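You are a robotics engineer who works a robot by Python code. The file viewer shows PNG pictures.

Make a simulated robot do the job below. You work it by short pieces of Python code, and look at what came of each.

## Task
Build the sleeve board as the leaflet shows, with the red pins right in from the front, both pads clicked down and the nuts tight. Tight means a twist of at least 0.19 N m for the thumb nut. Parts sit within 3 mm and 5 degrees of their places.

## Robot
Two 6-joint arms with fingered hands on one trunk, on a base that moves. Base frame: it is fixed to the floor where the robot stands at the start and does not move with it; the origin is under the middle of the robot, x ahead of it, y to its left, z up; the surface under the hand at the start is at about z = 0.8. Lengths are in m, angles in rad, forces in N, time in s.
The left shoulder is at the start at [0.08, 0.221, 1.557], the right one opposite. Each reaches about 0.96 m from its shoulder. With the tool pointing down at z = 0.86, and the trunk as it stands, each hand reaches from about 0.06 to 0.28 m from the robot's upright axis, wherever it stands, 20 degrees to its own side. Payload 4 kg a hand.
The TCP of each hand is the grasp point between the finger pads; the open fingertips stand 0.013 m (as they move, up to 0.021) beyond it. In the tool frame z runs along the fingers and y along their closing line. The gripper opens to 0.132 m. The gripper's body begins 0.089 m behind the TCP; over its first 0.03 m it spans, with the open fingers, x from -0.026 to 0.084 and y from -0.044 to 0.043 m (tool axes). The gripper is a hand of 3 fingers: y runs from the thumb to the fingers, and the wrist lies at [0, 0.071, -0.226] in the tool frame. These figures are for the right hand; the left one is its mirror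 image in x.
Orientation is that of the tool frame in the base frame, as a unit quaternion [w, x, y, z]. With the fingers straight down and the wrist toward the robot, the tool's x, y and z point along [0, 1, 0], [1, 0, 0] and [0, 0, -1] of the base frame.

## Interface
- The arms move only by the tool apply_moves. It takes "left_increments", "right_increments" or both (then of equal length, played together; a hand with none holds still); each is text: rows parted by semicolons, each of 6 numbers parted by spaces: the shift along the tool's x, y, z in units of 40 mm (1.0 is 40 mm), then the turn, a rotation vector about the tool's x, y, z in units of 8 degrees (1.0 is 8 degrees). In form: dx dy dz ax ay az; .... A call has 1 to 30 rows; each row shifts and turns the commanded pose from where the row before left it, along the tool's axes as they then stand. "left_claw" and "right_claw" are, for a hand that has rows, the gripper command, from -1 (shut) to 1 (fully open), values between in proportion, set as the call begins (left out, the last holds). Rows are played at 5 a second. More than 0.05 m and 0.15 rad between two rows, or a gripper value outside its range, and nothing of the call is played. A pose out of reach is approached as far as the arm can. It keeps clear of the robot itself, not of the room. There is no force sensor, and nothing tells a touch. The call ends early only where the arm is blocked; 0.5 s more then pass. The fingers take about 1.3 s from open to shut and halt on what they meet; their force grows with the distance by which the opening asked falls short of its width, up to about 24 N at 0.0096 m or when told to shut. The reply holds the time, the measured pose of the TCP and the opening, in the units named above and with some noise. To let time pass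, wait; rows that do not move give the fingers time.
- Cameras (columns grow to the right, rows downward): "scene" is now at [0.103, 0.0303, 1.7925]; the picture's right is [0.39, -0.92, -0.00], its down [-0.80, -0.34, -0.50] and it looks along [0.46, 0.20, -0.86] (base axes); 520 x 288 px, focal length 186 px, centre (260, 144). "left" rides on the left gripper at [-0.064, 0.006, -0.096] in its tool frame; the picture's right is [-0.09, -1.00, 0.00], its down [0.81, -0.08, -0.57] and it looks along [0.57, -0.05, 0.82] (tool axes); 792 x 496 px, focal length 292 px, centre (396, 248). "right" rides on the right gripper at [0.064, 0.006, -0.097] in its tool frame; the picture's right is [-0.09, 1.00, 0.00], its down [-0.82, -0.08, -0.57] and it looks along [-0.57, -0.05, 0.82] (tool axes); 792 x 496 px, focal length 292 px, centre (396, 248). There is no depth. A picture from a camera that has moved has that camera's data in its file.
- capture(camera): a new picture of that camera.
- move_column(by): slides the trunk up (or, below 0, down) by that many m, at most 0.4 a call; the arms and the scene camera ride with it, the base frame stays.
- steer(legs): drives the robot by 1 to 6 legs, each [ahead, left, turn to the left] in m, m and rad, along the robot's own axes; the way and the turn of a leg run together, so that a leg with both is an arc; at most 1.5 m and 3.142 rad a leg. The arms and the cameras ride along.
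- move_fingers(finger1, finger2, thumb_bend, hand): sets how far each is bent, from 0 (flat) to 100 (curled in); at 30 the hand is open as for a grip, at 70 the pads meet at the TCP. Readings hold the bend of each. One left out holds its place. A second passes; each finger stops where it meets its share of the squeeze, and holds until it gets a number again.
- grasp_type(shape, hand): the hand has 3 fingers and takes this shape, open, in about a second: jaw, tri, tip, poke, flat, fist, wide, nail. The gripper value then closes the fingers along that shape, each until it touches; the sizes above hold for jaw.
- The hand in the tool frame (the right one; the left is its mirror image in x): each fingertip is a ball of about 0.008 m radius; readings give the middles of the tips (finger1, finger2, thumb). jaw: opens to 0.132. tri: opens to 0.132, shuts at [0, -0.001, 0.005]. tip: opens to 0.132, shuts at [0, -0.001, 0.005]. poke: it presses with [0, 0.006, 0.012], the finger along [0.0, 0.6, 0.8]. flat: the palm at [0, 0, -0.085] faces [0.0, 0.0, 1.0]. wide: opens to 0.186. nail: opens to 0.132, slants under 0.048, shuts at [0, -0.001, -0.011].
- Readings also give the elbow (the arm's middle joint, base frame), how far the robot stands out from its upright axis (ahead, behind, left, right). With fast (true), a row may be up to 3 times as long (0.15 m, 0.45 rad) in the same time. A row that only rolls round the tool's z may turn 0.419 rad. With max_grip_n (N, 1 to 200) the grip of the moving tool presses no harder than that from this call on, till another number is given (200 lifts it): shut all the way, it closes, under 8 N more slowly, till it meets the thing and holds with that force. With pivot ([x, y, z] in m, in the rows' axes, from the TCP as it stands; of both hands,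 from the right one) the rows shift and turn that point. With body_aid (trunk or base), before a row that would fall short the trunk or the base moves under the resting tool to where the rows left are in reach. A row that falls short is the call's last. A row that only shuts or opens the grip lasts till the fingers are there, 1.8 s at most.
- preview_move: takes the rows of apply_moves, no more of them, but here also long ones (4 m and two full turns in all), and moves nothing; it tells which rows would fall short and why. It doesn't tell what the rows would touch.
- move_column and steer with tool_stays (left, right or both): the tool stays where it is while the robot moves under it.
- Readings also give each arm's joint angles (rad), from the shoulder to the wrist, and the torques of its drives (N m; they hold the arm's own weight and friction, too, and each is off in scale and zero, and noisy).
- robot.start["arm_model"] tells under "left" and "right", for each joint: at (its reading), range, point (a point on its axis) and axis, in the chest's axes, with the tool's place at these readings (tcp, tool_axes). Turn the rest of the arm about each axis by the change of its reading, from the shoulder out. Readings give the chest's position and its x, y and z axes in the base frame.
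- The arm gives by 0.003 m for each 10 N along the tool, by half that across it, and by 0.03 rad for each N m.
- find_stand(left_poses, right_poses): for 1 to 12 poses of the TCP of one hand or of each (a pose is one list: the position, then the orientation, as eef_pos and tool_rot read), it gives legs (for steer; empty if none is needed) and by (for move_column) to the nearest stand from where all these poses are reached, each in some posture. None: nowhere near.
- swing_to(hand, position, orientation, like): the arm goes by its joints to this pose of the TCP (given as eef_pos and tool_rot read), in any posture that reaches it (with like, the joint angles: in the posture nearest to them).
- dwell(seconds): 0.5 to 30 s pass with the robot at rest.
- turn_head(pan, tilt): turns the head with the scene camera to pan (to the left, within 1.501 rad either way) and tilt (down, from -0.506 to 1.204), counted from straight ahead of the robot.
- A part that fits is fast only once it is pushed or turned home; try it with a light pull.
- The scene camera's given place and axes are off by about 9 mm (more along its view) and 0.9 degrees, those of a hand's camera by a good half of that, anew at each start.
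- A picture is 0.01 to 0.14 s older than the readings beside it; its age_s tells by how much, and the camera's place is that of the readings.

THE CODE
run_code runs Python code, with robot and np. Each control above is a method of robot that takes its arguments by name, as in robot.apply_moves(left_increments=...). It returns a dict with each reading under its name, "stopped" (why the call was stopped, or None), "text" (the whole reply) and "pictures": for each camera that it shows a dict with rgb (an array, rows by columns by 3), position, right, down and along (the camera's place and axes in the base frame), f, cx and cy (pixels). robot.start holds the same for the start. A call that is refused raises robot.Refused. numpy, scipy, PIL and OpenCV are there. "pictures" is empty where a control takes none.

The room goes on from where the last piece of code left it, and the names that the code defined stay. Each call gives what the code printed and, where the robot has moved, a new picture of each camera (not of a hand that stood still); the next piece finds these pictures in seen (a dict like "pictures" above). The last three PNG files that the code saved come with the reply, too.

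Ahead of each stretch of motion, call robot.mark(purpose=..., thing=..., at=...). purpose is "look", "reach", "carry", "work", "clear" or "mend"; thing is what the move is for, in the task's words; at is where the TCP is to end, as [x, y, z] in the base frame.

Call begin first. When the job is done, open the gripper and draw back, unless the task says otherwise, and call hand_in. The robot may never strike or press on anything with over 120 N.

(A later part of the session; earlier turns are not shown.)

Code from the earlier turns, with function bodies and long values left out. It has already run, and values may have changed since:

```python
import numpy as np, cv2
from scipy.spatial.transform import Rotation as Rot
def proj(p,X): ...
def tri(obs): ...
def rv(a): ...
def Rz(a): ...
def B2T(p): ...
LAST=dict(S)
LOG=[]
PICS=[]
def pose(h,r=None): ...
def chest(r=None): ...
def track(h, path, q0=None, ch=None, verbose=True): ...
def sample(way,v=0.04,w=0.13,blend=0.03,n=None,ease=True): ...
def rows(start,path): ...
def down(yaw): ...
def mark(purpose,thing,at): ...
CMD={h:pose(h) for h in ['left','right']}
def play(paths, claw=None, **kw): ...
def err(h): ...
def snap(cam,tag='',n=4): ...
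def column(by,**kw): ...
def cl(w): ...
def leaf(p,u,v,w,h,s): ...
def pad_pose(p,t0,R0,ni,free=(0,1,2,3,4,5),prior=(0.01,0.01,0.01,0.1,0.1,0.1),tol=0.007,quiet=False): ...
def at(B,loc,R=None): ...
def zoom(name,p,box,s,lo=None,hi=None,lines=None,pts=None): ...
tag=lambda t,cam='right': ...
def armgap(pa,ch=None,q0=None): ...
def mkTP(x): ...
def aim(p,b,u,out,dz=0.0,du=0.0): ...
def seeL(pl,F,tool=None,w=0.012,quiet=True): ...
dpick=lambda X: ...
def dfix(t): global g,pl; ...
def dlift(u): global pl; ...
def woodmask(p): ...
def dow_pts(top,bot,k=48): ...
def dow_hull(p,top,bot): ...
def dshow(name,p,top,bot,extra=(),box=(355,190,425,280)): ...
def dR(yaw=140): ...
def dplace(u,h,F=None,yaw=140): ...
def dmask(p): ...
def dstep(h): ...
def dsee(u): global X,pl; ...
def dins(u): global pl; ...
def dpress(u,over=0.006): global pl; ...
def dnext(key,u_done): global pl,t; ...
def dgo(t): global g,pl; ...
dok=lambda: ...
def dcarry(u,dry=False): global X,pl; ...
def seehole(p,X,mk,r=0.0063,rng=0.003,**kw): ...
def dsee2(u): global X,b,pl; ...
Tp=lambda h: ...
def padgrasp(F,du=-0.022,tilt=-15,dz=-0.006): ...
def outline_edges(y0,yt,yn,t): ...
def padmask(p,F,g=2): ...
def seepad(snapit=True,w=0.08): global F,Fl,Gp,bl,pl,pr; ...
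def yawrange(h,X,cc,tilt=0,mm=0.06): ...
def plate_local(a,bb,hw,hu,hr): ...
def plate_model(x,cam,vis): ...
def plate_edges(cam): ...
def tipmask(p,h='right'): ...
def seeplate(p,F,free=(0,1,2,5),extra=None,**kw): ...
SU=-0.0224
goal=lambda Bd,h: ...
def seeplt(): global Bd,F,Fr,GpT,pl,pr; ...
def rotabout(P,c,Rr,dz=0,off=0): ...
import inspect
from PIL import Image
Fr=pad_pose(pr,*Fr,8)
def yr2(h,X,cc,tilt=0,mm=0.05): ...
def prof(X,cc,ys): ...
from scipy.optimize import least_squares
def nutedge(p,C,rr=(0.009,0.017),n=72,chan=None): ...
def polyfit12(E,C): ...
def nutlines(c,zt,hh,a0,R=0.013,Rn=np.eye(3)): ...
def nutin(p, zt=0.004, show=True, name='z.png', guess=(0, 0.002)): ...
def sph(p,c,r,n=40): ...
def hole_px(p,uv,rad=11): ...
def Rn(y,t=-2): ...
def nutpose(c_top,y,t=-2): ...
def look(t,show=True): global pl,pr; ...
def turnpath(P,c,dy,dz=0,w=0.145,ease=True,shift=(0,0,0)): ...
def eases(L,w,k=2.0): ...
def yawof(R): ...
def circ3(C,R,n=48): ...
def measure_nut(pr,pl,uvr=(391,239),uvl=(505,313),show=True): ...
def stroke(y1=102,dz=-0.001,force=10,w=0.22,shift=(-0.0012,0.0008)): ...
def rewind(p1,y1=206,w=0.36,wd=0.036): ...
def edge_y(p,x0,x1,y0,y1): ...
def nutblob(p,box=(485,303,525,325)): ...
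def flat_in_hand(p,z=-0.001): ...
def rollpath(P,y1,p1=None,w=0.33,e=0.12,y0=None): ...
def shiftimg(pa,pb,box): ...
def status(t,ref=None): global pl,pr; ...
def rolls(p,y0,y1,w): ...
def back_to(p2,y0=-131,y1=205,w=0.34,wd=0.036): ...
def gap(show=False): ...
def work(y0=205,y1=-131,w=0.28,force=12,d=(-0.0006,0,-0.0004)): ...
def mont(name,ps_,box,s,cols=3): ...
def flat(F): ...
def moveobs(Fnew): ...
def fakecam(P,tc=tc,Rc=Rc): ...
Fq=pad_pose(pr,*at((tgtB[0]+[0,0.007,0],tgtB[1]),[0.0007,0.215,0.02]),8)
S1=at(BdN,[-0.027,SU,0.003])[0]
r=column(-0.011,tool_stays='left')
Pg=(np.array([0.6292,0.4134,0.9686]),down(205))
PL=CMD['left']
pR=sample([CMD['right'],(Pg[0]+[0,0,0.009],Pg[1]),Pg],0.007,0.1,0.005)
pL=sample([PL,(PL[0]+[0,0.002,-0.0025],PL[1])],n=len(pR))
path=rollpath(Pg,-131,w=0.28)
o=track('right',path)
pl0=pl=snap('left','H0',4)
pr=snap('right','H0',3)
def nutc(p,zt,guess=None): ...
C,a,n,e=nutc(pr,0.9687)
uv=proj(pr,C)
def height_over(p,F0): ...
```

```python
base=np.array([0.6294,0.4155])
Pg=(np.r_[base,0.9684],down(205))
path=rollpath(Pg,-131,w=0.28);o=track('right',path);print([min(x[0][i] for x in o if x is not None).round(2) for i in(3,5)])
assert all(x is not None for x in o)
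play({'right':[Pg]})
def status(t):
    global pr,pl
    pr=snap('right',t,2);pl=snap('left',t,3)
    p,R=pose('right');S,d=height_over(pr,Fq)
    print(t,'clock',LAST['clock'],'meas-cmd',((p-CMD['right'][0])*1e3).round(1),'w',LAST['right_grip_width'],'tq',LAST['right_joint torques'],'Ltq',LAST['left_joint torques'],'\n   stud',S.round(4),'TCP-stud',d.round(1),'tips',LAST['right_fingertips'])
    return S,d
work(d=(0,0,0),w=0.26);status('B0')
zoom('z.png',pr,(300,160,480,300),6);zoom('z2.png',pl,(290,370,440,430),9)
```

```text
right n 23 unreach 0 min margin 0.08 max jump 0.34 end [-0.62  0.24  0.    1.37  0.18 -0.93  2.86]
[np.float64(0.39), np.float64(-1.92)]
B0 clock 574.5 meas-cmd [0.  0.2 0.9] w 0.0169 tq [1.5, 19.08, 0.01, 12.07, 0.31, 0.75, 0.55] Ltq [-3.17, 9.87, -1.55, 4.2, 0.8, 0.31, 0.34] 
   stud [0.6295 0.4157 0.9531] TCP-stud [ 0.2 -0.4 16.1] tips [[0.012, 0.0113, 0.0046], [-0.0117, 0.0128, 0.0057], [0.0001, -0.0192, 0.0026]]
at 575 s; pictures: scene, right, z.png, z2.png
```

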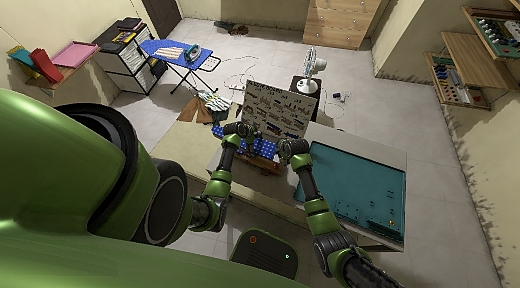

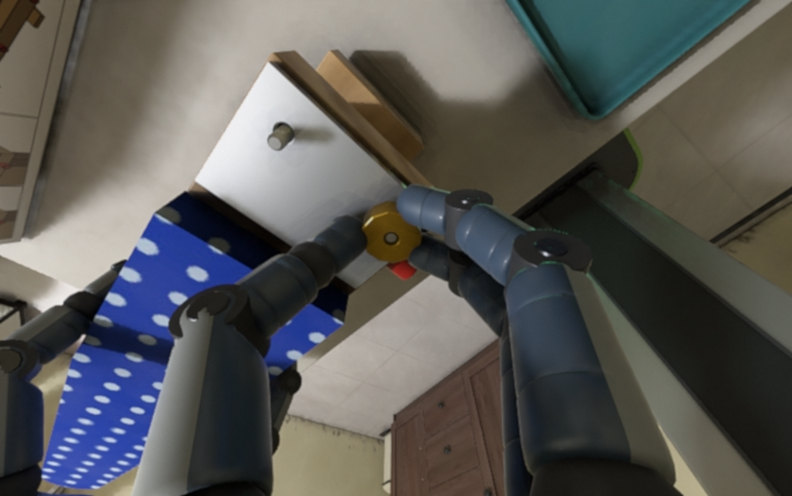

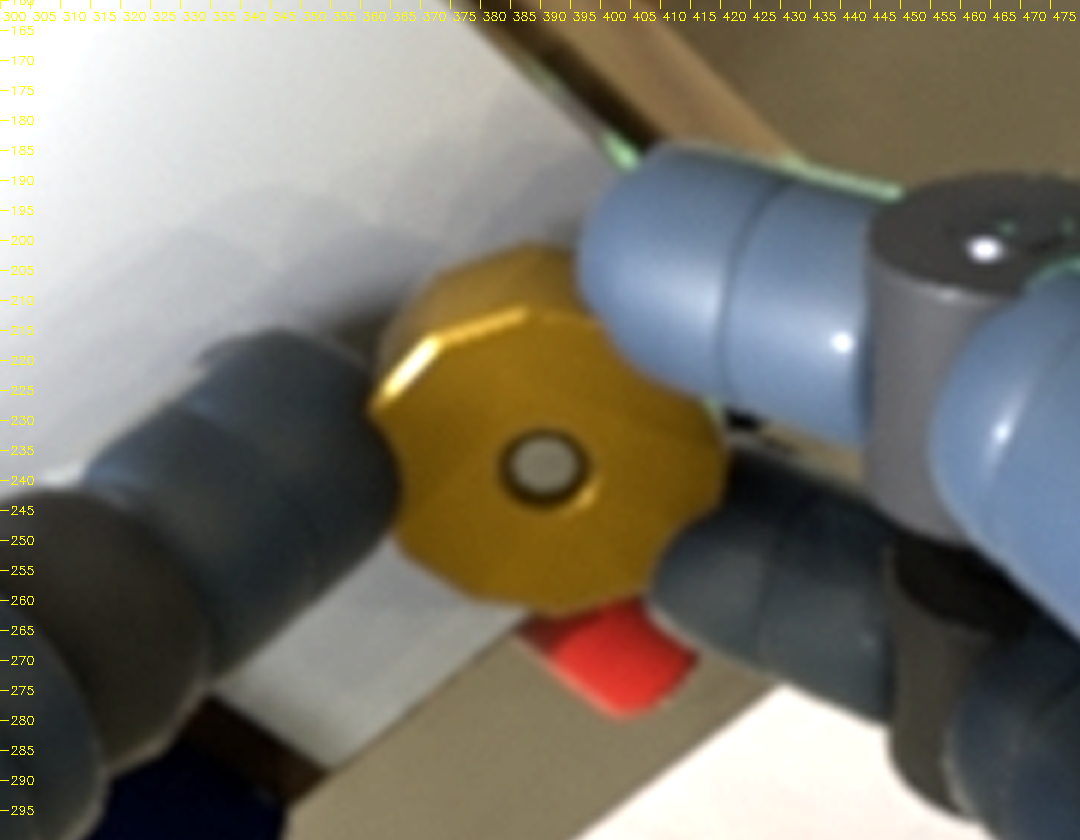

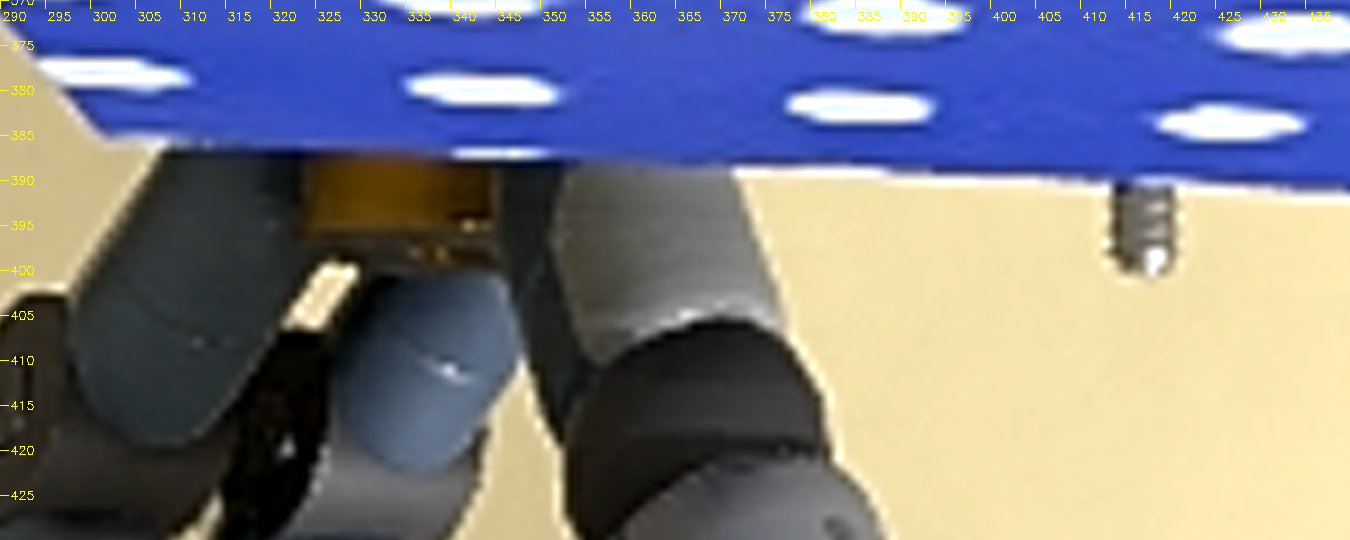

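```python
def edge_ch(p,x0,x1,y0,y1,ch):
    g=ch(p['rgb'].astype(float))[y0:y1,x0:x1];out=[]
    for col in g.T:
        hi=col[:1].mean();lo=col[-2:].mean();out.append(y0-0.5+np.sum(np.clip((col-lo)/(hi-lo),0,1)))
    return np.array(out)
def nutheight(p,xc=341):
    a=p['rgb'].astype(float);col=a[385:412,xc-7:xc+8,2].mean(1);bg=col[-4:].mean()
    k=385+np.where(col<0.6*bg)[0][-1]
    g=a[k-1:k+6,xc-7:xc+8,2].mean(1);lo=g[:1].mean();y=k-1-0.5+np.sum(np.clip((bg-g)/(bg-lo),0,1))
    e=edge_ch(p,396,410,385,395,lambda a:a[...,2]-a[...,0]).mean()
    return y,e,y-e
back_to([*base,0.9684],w=0.36);status('RB0')
for t in ('hold3','H0','RB0'): print(t,np.round(nutheight(tag(t,'left')),2))
C,a,n,e=nutc(pr,0.9685);print((pr['tool'][1].T@(C-pr['tool'][0])*1e3).round(1),a)
zoom('z.png',pr,(300,160,480,300),6);zoom('z2.png',pl,(290,370,440,430),9)
```

```text
RB0 clock 579.7 meas-cmd [-0.3 -0.5  2.5] w 0.0352 tq [2.29, 17.49, -0.29, 11.02, -0.22, 0.68, 0.27] Ltq [-3.36, 8.96, -1.5, 4.41, 0.75, 0.26, 0.32] 
   stud [0.6293 0.415  0.954 ] TCP-stud [-0.1  0.2 17. ] tips [[0.012, 0.0264, 0.0048], [-0.0127, 0.0262, 0.0056], [-0.0007, -0.0267, 0.0043]]
hold3 [401.39 388.27  13.12]
H0 [401.55 388.98  12.57]
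RB0 [400.43 389.33  11.1 ]
[ 0.4 -0.1  2.5] 6.759520609759484
at 580 s; pictures: scene, right, z.png, z2.png
```

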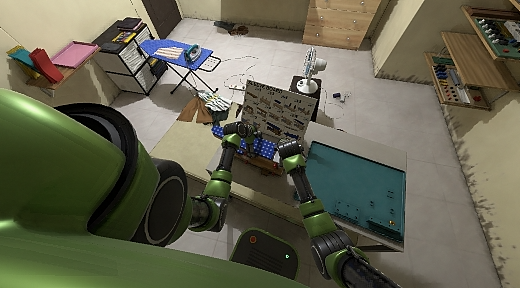

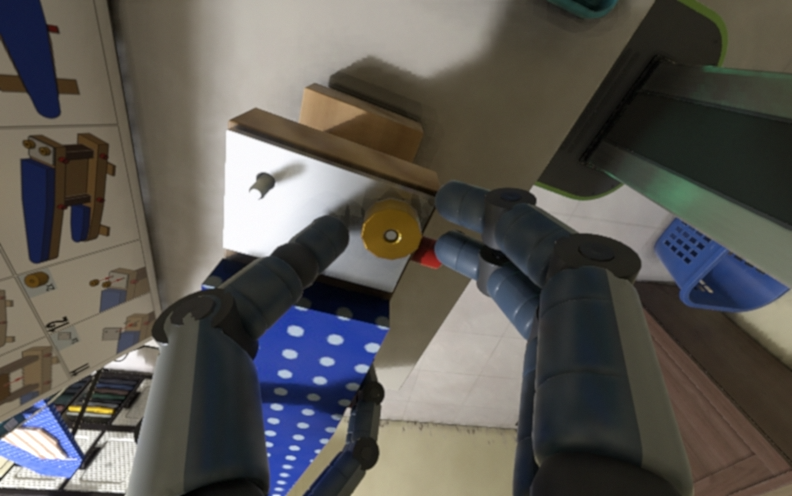

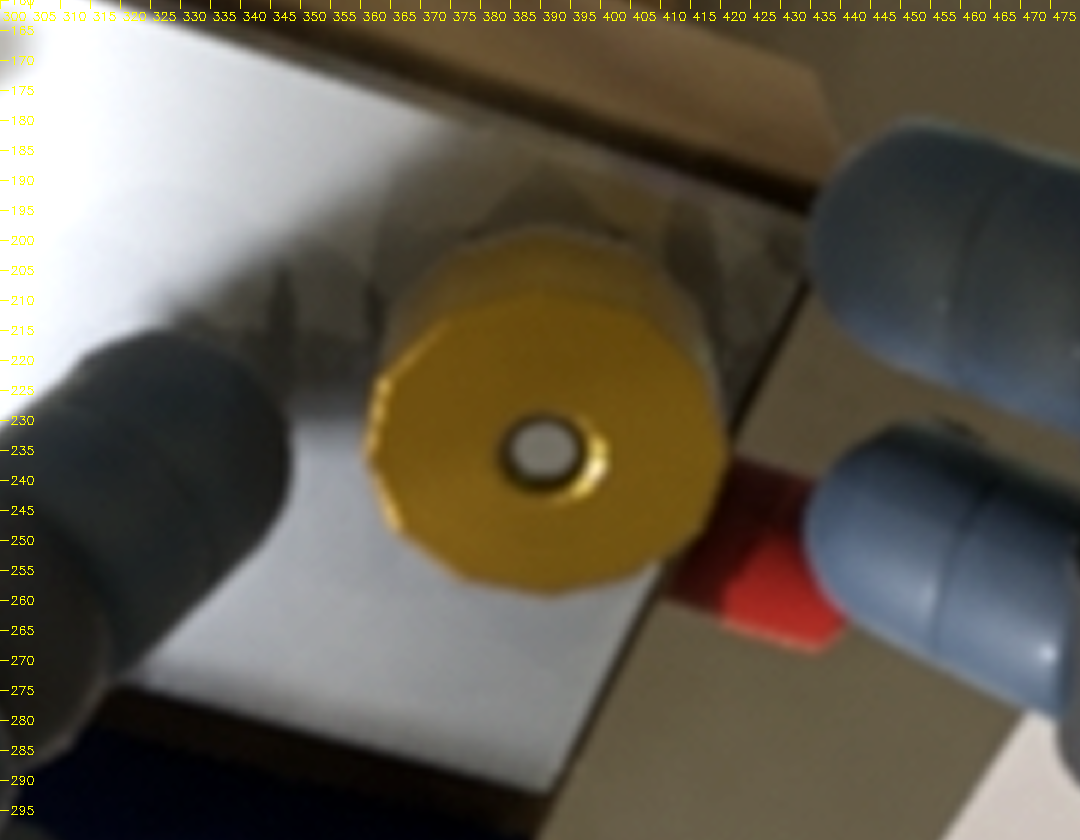

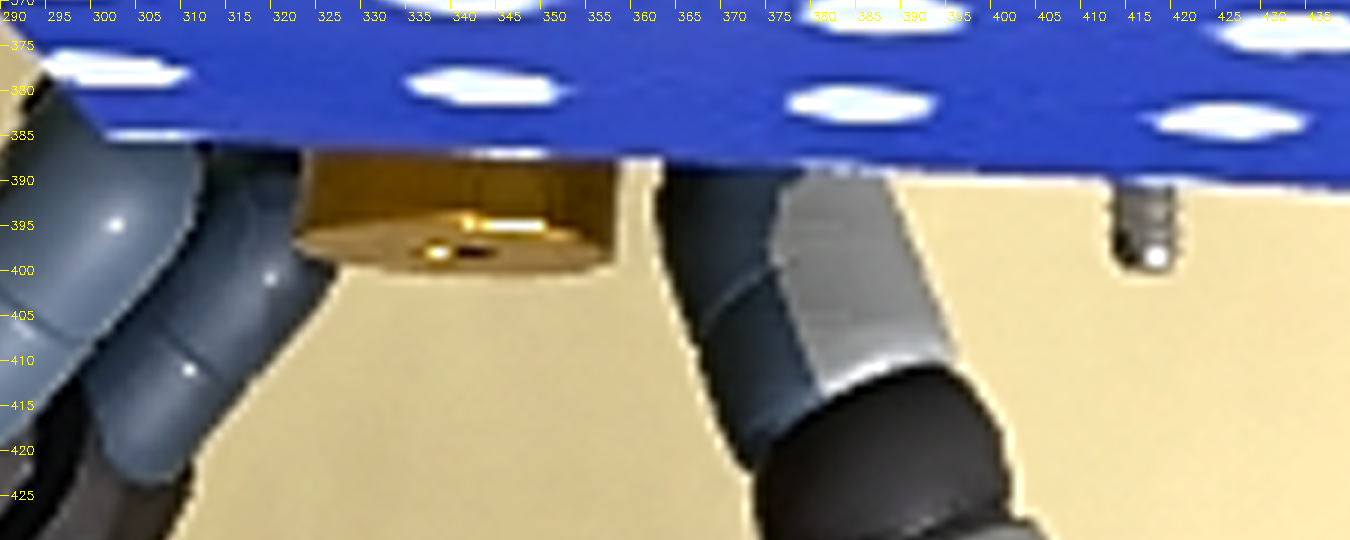

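```python
def okgrip(d): return LAST['right_grip_width']>0.011 and np.hypot(d[0],d[1])<3
for k in (1,2):
    work(d=(0,0,0),w=0.26);S,d=status('B%d'%k)
    if not okgrip(d): print('STOP');break
    back_to([*base,0.9684],w=0.36);S,d=status('RB%d'%k);print('   height',np.round(nutheight(pl),2))
    if np.hypot(d[0],d[1])>2.5: print('STOP');break
zoom('z.png',tag('B%d'%k),(300,160,480,300),6);zoom('z2.png',pl,(290,370,440,430),9)
```

```text
B1 clock 586.1 meas-cmd [-0.6  4.3  6.1] w 0.0018 tq [7.57, 11.23, 0.0, 7.47, -4.3, 0.32, -0.79] Ltq [1.7, 9.55, -1.6, 6.28, -1.11, -0.24, -0.76] 
   stud [0.6446 0.411  0.9535] TCP-stud [-15.8   8.5  21.1] tips [[0.0128, -0.0082, -0.0026], [-0.0125, 0.0008, 0.0027], [0.0, -0.0066, 0.0014]]
STOP
at 586 s; pictures: scene, right, left, z.png, z2.png
```

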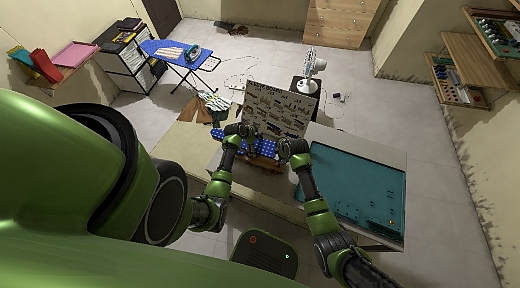

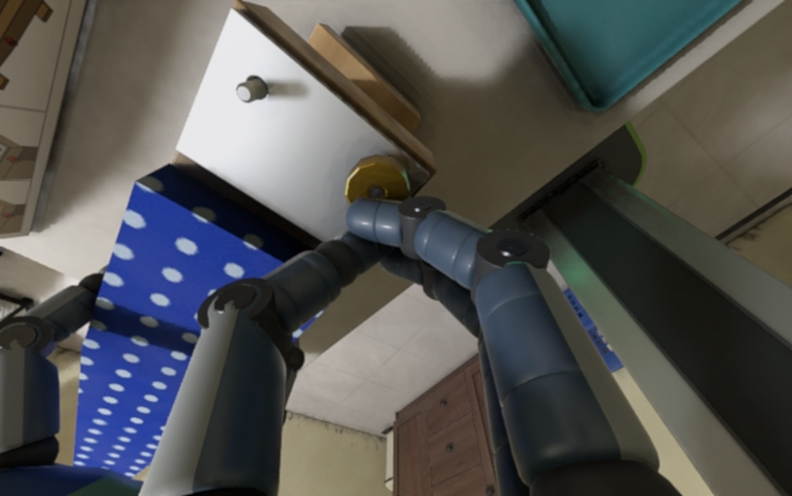

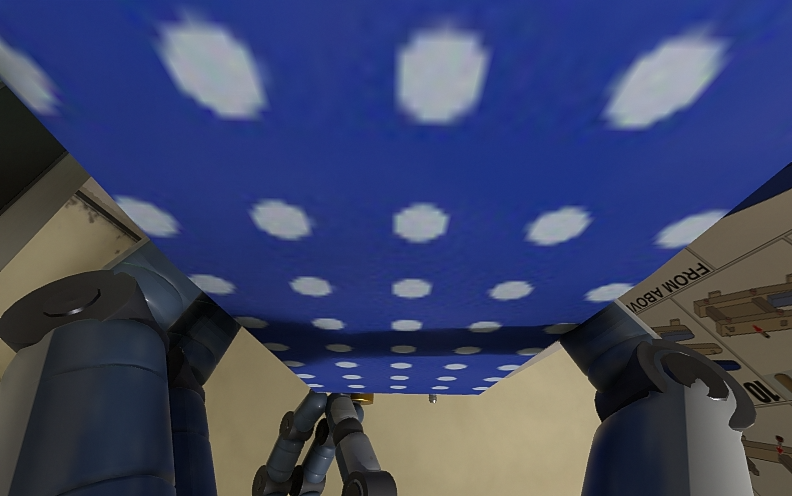

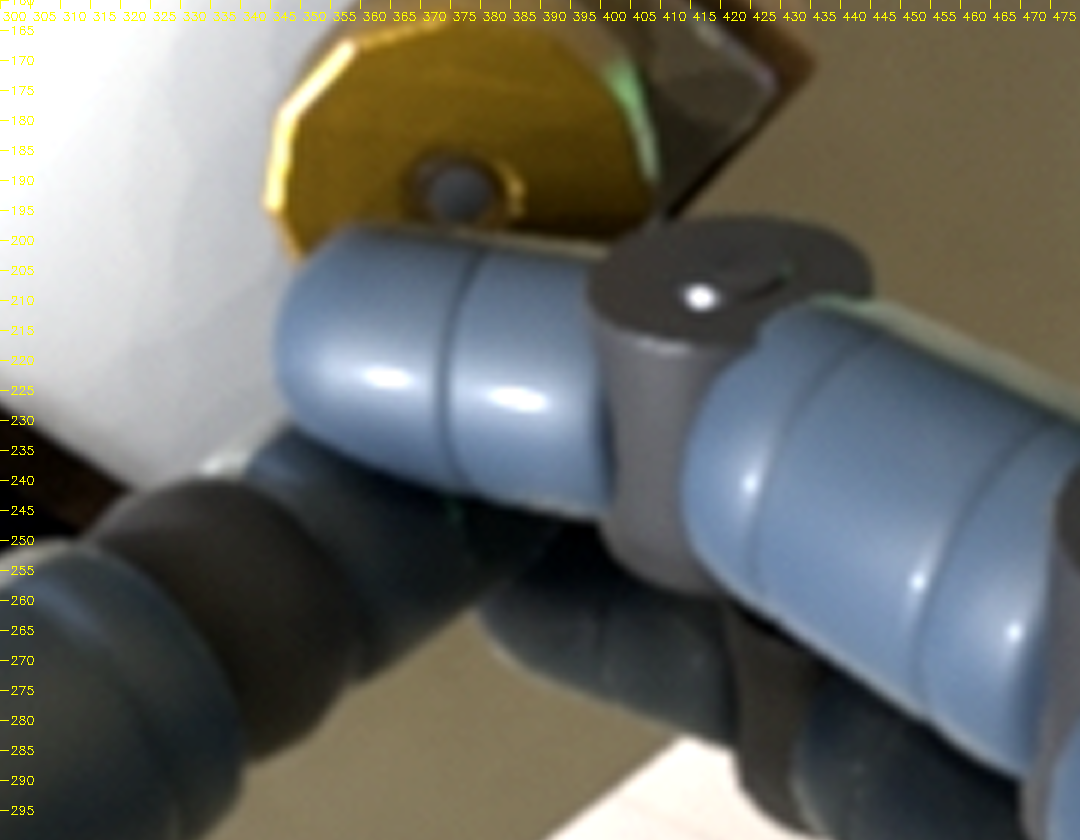

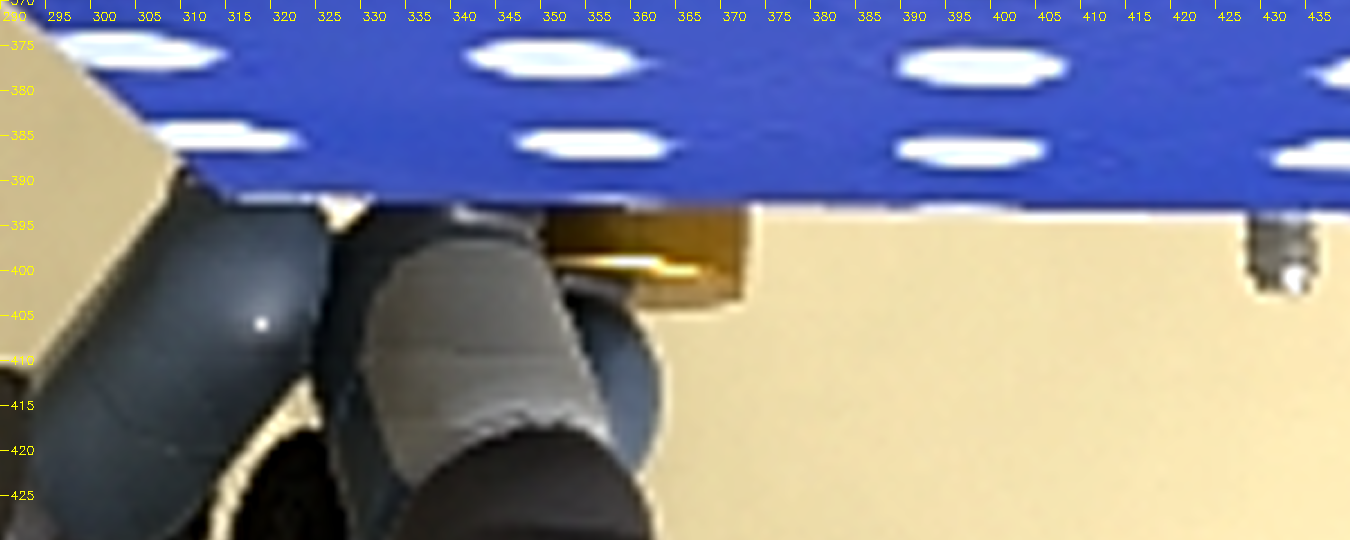

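```python
pad_pose(pr,Fq[0]+[0.005,0,0],Fq[1],8)
P=CMD['right'];mark('mend','thumb nut',P[0]+[0,0,0.025])
play({'right':[(P[0]+d,P[1]) for d in ([-0.001,0.002,0.005],[-0.003,0.004,0.012],[-0.003,0.003,0.019],[-0.001,0.001,0.025])]});err('right');err('left')
pr=snap('right','m1',4);pl=snap('left','m1',4)
print(LAST['right_joint torques'],LAST['left_joint torques'],LAST['right_fingertips'],LAST['left_fingertips'])
F2=pad_pose(pr,Fq[0]+[0.002,0,0],Fq[1],8)
zoom('z2.png',pl,(290,370,460,440),8)
```

```text
pad n 10 med 0.07 t [0.6529 0.6493 0.9709] rot deg [-0.12  0.66  4.64]
right at [0.6299 0.4173 0.9956] meas-cmd mm [1.5 0.8 2.2] deg [-0.1   0.05 -0.02] w 0.0 q [-0.632, 0.23, 0.0, 1.478, 0.159, -1.026, 2.894]
left at [0.6554 0.556  0.941 ] meas-cmd mm [-0.2 -1.8  2.3] deg [ 0.31 -0.25  0.21] w 0.0756 q [0.255, 0.031, 0.0, 1.531, 0.511, -0.962, 2.841]
[1.59, 19.05, -0.11, 10.67, -0.13, 0.73, 0.34] [-0.04, 9.63, -1.55, 5.46, -0.52, -0.36, -0.2] [[0.012, -0.0053, -0.0007], [-0.0125, 0.0008, 0.0027], [0.0001, -0.0053, 0.0002]] [[-0.0117, 0.0455, 0.0049], [0.0119, 0.0441, 0.0048], [-0.0004, -0.0506, 0.0025]]
pad n 15 med 0.05 t [0.6532 0.6507 0.9709] rot deg [-0.02  0.04  3.58]
at 588 s; pictures: scene, right, z2.png
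```

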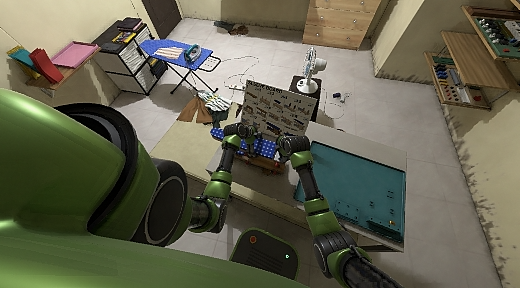

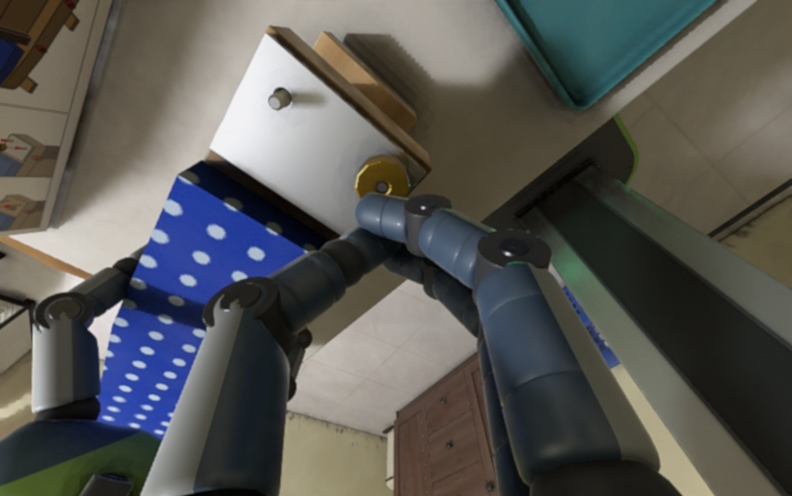

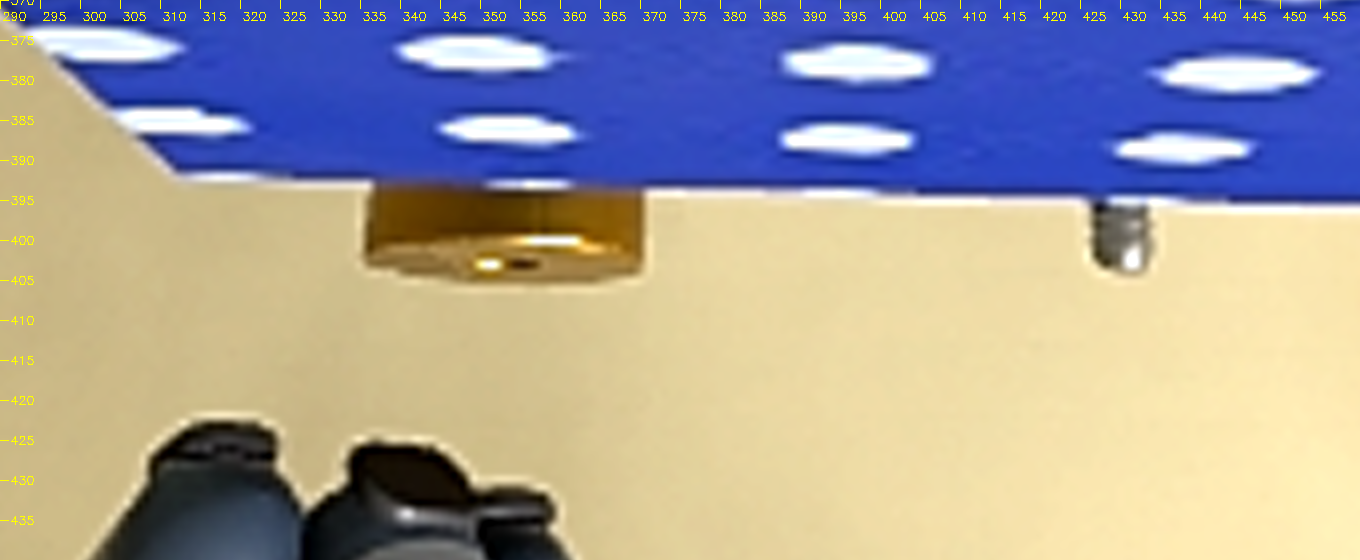

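```python
mont('z.png',[tag('RB0','left'),tag('B1','left'),pl],(0,120,792,440),1.9,cols=1)
zoom('z2.png',pr,(0,150,360,496),4,lo=0,hi=140)
for r in LOG[-12:]: print(r['clock'],r['left_grip_width'],r['left_fingertips'],r['left_bend'],np.round(B2T(r['left_eef_pos']),4))
pad_pose(pl,*F2,8);pad_pose(tag('RB0','left'),*Fq,8)
```

```text
557.9 0.1318 [[-0.0121, 0.0743, 0.0063], [0.0119, 0.0744, 0.0045], [0.0005, -0.0755, 0.004]] [30.0, 30.0, 27.0] [0.5189 0.5719 1.0449]
560.1 0.1143 [[-0.012, 0.0649, 0.0049], [0.0124, 0.0655, 0.0061], [0.0001, -0.0666, 0.0043]] [36.0, 36.0, 35.0] [0.6484 0.5918 0.9438]
562.2 0.0855 [[-0.0122, 0.0472, 0.0051], [0.0123, 0.0487, 0.0048], [-0.001, -0.0536, 0.0033]] [46.0, 46.0, 43.0] [0.6495 0.5919 0.9445]
564.3 0.0829 [[-0.0122, 0.0472, 0.0051], [0.0123, 0.0487, 0.0048], [-0.0008, -0.0529, 0.0043]] [46.0, 46.0, 44.0] [0.6552 0.5535 0.9468]
565.2 0.0829 [[-0.0122, 0.0472, 0.0051], [0.0123, 0.0487, 0.0048], [-0.0008, -0.0529, 0.0043]] [46.0, 46.0, 44.0] [0.6544 0.5574 0.9448]
566.1 0.083 [[-0.0122, 0.0472, 0.0051], [0.0123, 0.0487, 0.0048], [-0.0008, -0.0529, 0.0043]] [46.0, 46.0, 44.0] [0.6546 0.5575 0.9447]
567.6 0.0829 [[-0.0122, 0.0472, 0.0051], [0.0123, 0.0487, 0.0048], [-0.0008, -0.0529, 0.0043]] [46.0, 46.0, 44.0] [0.6545 0.5582 0.9432]
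568.1 0.0829 [[-0.0122, 0.0472, 0.0051], [0.0123, 0.0487, 0.0048], [-0.0008, -0.0529, 0.0043]] [46.0, 46.0, 44.0] [0.6545 0.5582 0.9432]
574.5 0.0828 [[-0.0122, 0.0472, 0.0051], [0.0108, 0.0491, 0.0053], [-0.0008, -0.0529, 0.0043]] [46.0, 46.0, 44.0] [0.6546 0.5581 0.9429]
579.7 0.0831 [[-0.0122, 0.0472, 0.0051], [0.0108, 0.0491, 0.0053], [-0.0008, -0.0529, 0.0043]] [46.0, 45.0, 44.0] [0.6547 0.5583 0.9429]
586.1 0.0756 [[-0.0117, 0.0455, 0.0049], [0.0119, 0.0441, 0.0048], [-0.0004, -0.0506, 0.0025]] [48.0, 48.0, 47.0] [0.6558 0.5547 0.9406]
588.2 0.0756 [[-0.0117, 0.0455, 0.0049], [0.0119, 0.0441, 0.0048], [-0.0004, -0.0506, 0.0025]] [48.0, 48.0, 47.0] [0.6554 0.556  0.941 ]
pad n 21 med 0.1 t [0.6532 0.6508 0.9717] rot deg [-0.01  0.06  3.43]
pad n 17 med 0.06 t [0.6567 0.6524 0.971 ] rot deg [-0.01  0.15  0.16]
at 588 s; pictures: z.png, z2.png
```

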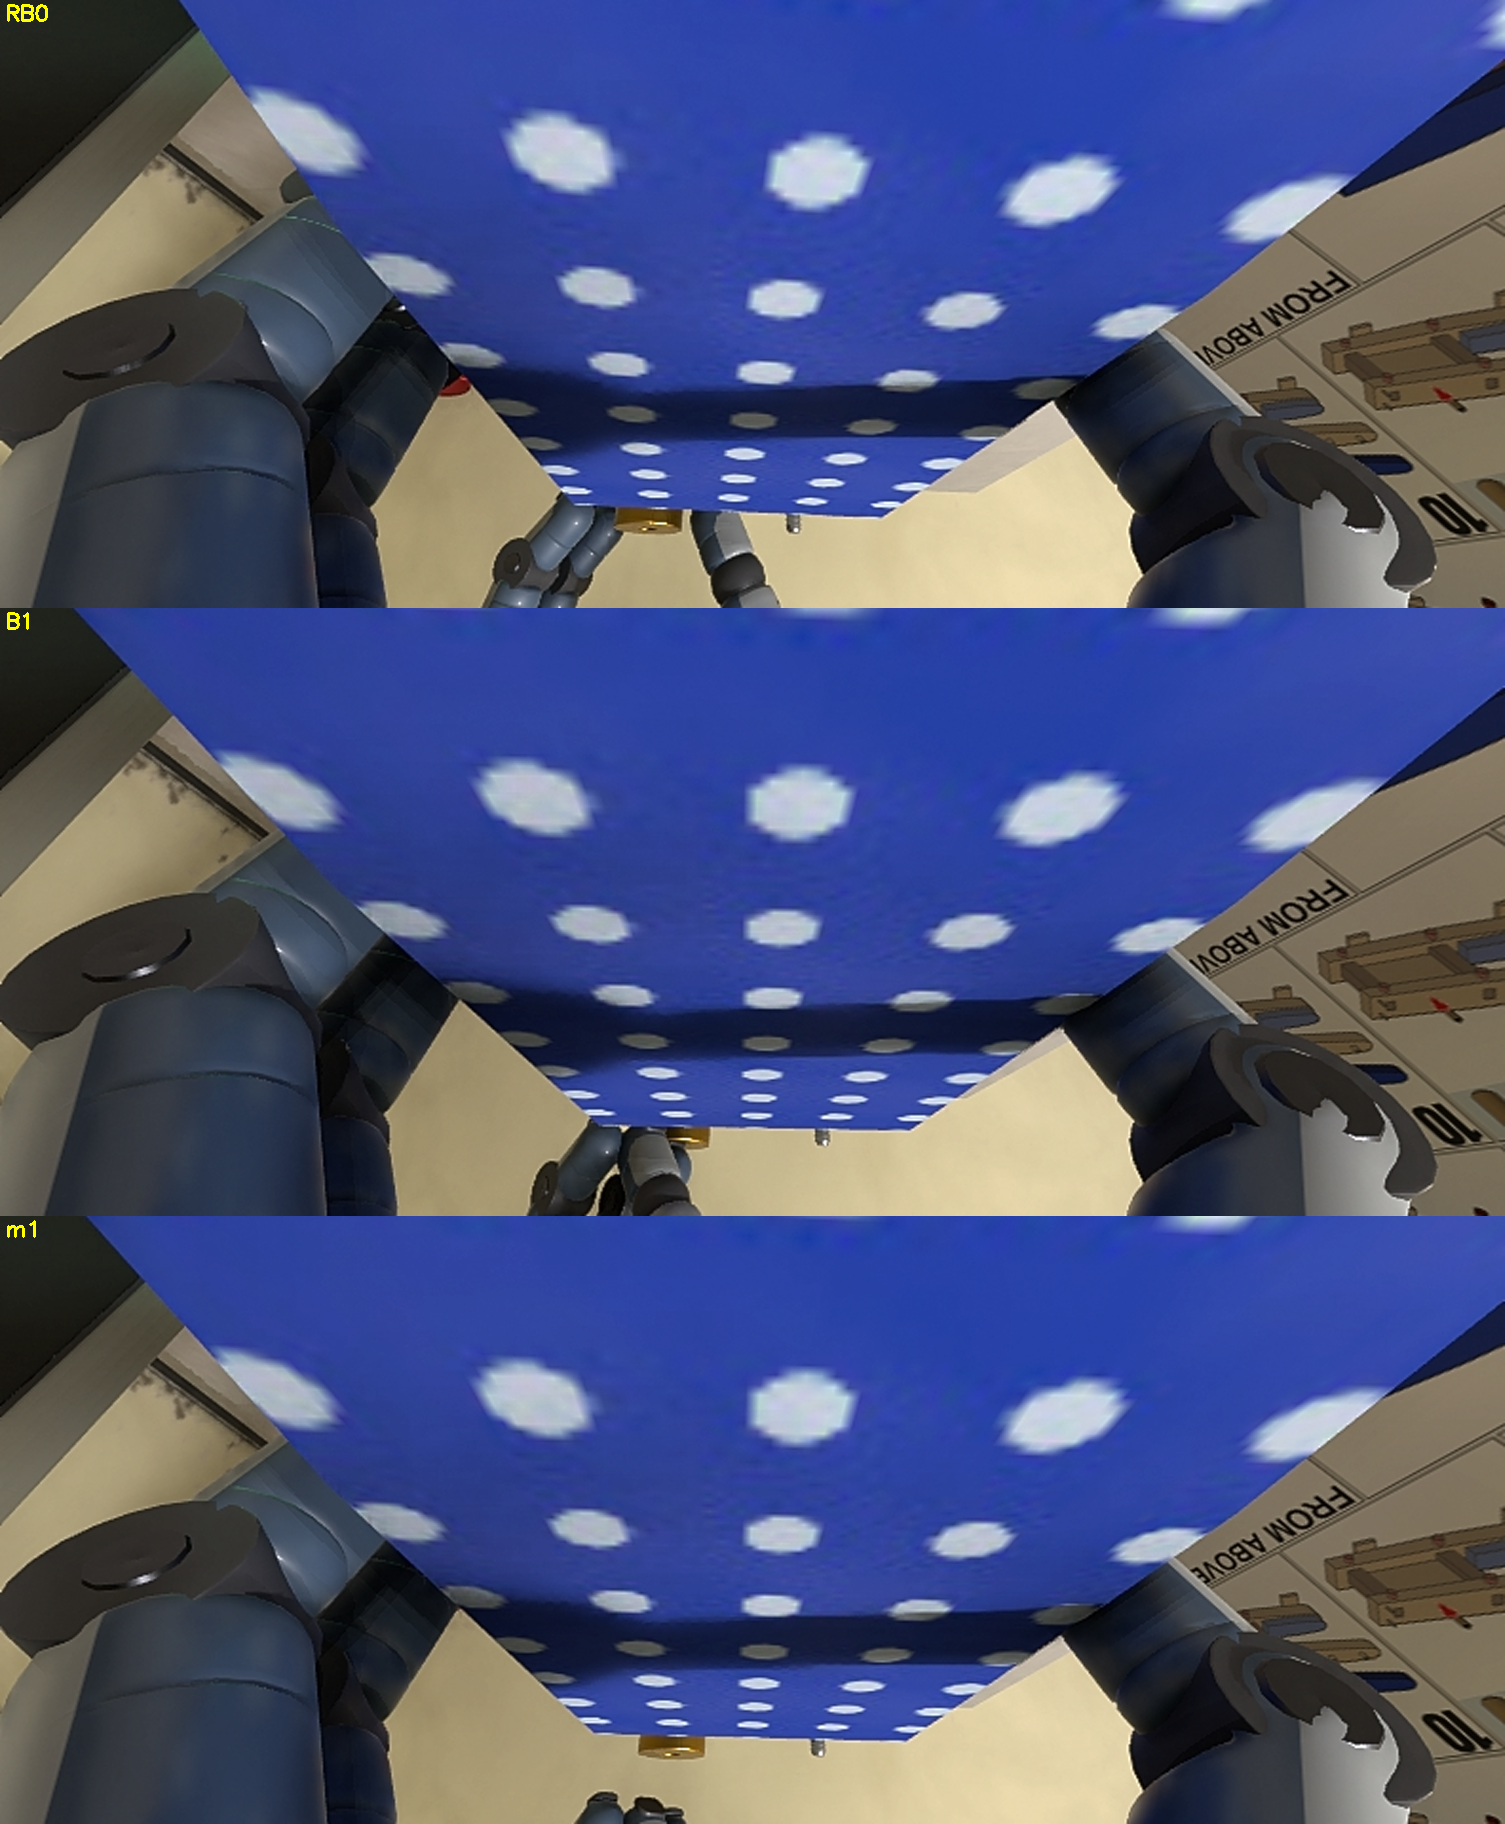

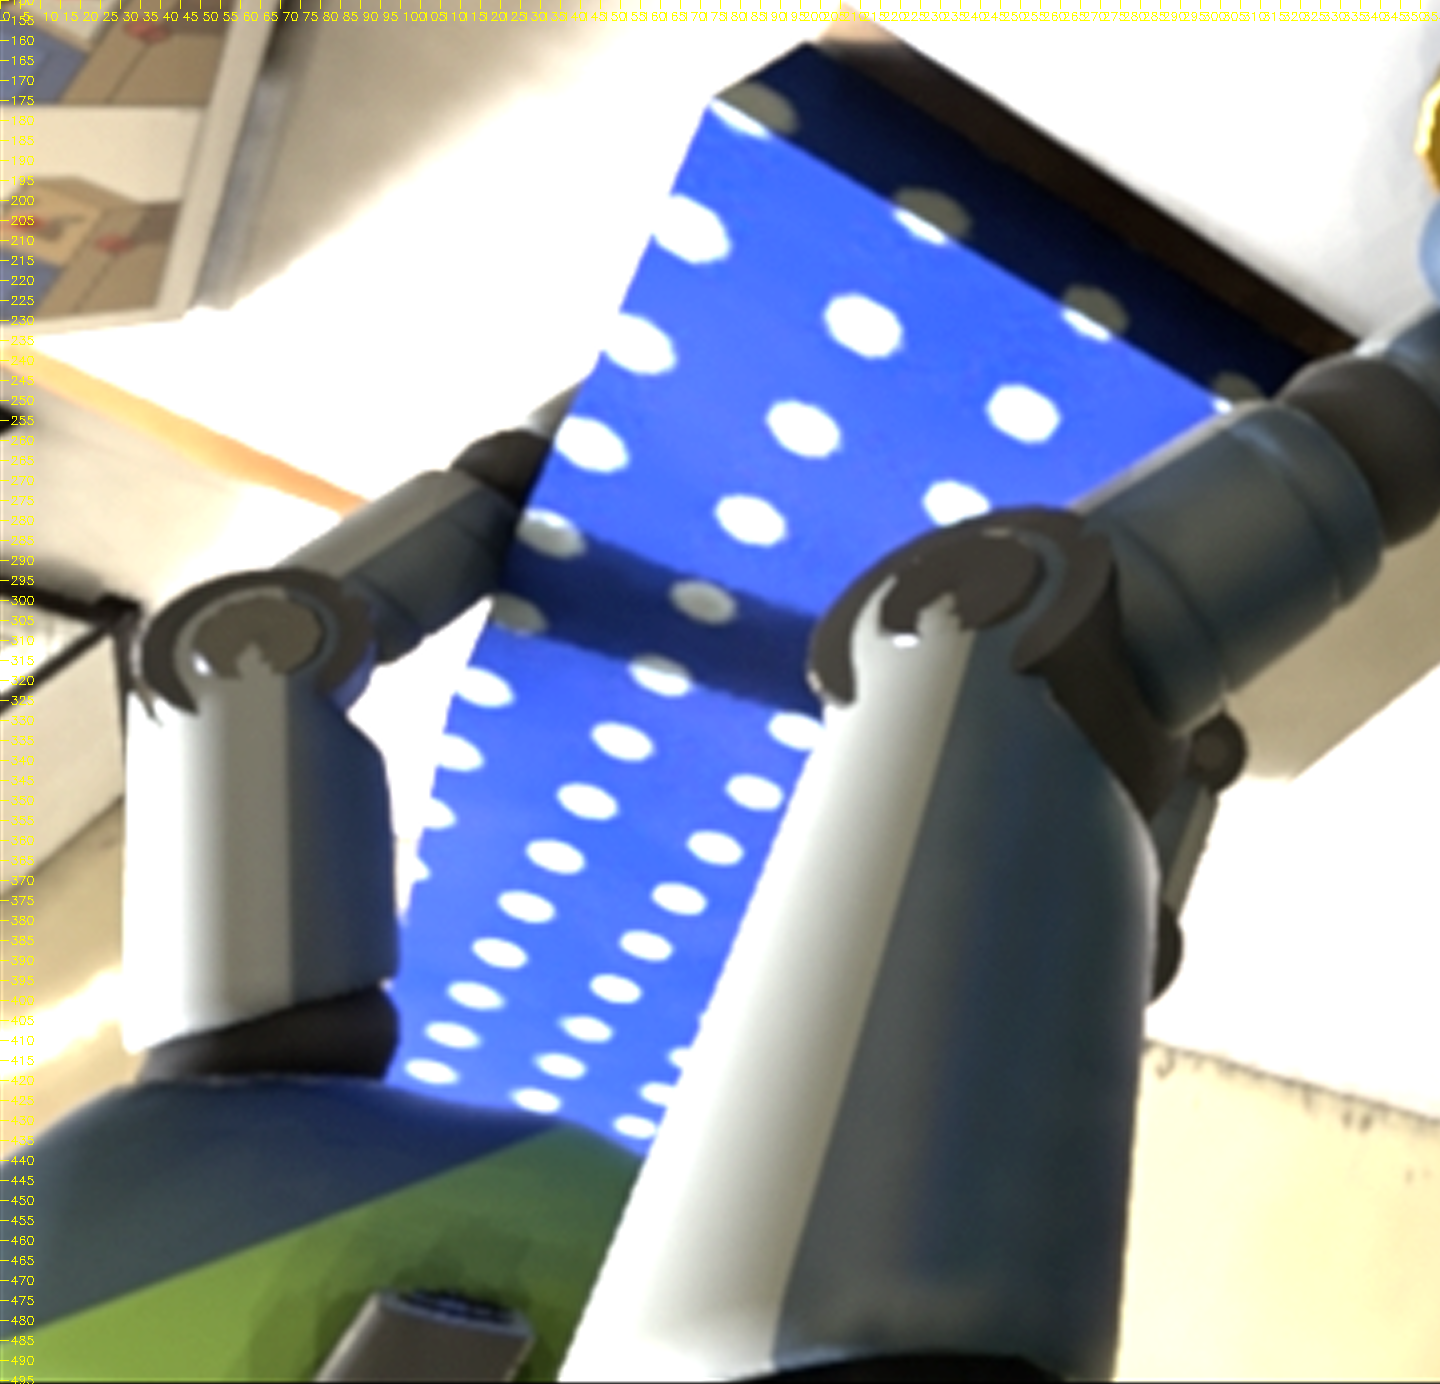

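```python
def crop(p,box,s,lo=0,hi=200,g=0.7):
    x0,y0,x1,y1=box;a=np.clip((p['rgb'][y0:y1,x0:x1].astype(np.float32)-lo)/(hi-lo),0,1)**g
    return cv2.resize(np.uint8(a*255),None,fx=s,fy=s,interpolation=cv2.INTER_CUBIC)
ims=[crop(tag('nutA over','left'),(492,324,536,360),12),crop(tag('nutA hover','left'),(484,294,528,330),12),crop(tag('nutA on','left'),(482,289,526,325),12),
     crop(tag('nutA r1','left'),(482,287,526,323),12),crop(tag('R1','left'),(482,286,526,322),12),crop(tag('m0','left'),(490,258,534,294),12)]
Image.fromarray(np.vstack([np.hstack(ims[:3]),np.hstack(ims[3:])])).save('z.png')
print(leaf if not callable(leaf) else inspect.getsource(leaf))
```

```text
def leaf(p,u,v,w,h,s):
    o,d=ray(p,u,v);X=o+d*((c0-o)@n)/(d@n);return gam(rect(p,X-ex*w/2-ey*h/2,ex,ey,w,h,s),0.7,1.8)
at 588 s; pictures: z.png
```

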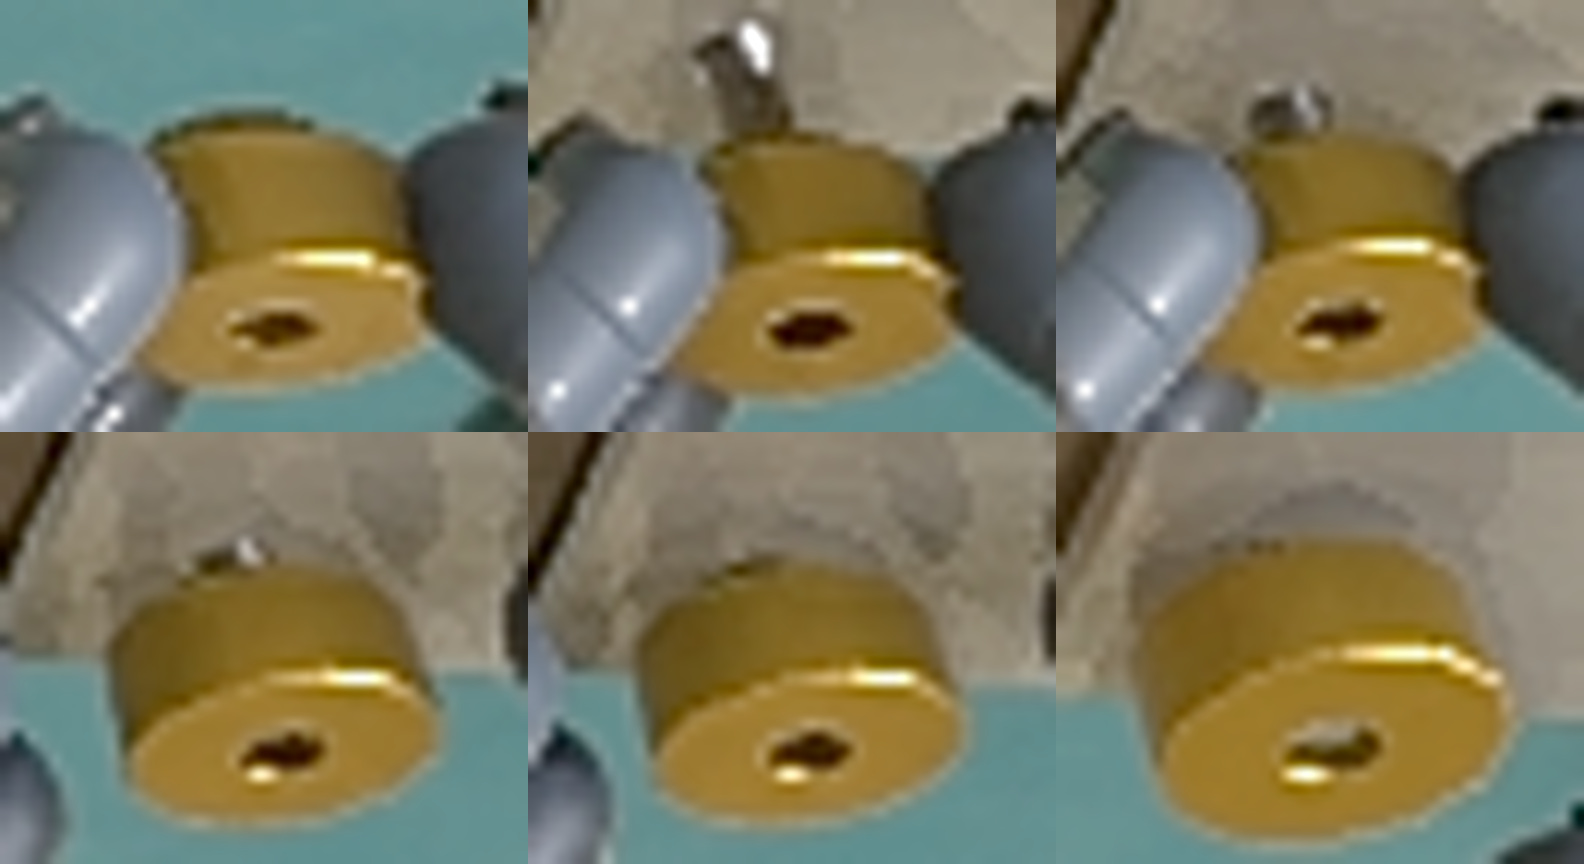

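```python
Fq=F2;S,d=height_over(pr,Fq);print(S,d)
w_=LAST['right_grip_width'];LAST['right_grip_width']=0.05
Xn,e=tri([(pr,381.5,186.0),(pl,353.0,403.0)]);print(Xn,e)
E=nutedge(pr,Xn,rr=(0.009,0.016),chan=lambda a:(a[...,0]-a[...,2])/(a.sum(-1)+30)*400);f=polyfit12(E,Xn);print(len(E),f)
LAST['right_grip_width']=w_
zoom('z.png',pr,(340,140,425,215),12,lines=[proj(pr,l) for l in nutlines(np.r_[f[0],0],Xn[2],0.010,f[2],R=0.0126)])
def jac(h):
    am=robot.start['arm_model'][h];q=np.array(LAST[h+'_joint angles'])-am['at'];c,Rc=chest();R=np.eye(3);t=np.zeros(3);A=[];Pp=[]
    for j in range(7):
        a=np.array(am['axis'][j],float);p=np.array(am['point'][j],float)
        if j!=2:
            a/=np.linalg.norm(a);A.append(Rc@R@a);Pp.append(c+Rc@(R@p+t));Rj=rv(a*q[j]);t=R@(p-Rj@p)+t;R=R@Rj
    tcp=c+Rc@(R@np.array(am['tcp'])+t)
    return np.array([np.r_[np.cross(a,tcp-p),a] for a,p in zip(A,Pp)]),tcp
J,tcp=jac('right');print(tcp,pose('right')[0]);print(J.round(2))
r=robot.capture(camera='scene');print([k for k in r.keys()][:40])
```

```text
[0.6404 0.4121 0.9539] [-10.4223   4.9301  41.5765]
[0.6403 0.4121 0.9692] [array([0.9, 1. ]), array([ 0.9, -0.2])]
47 (array([0.641 , 0.4116]), np.float64(0.011557654155013558), np.float64(15.321220125928555), np.float64(0.5257585485619366))
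[0.6256 0.4169 0.998 ] [0.6299 0.4173 0.9956]
[[ 0.33 -0.42  0.    0.    0.   -1.  ]
 [ 0.46  0.34  0.54  0.6  -0.8   0.  ]
 [ 0.17  0.13  0.41  0.6  -0.8   0.  ]
 [-0.14  0.19  0.01  0.79  0.59  0.14]
 [ 0.18  0.13  0.07  0.61 -0.78 -0.16]
 [-0.07  0.06 -0.    0.42  0.48 -0.77]]
['stopped', 'text', 'taken', 'pictures']
at 588 s; pictures: z.png
```

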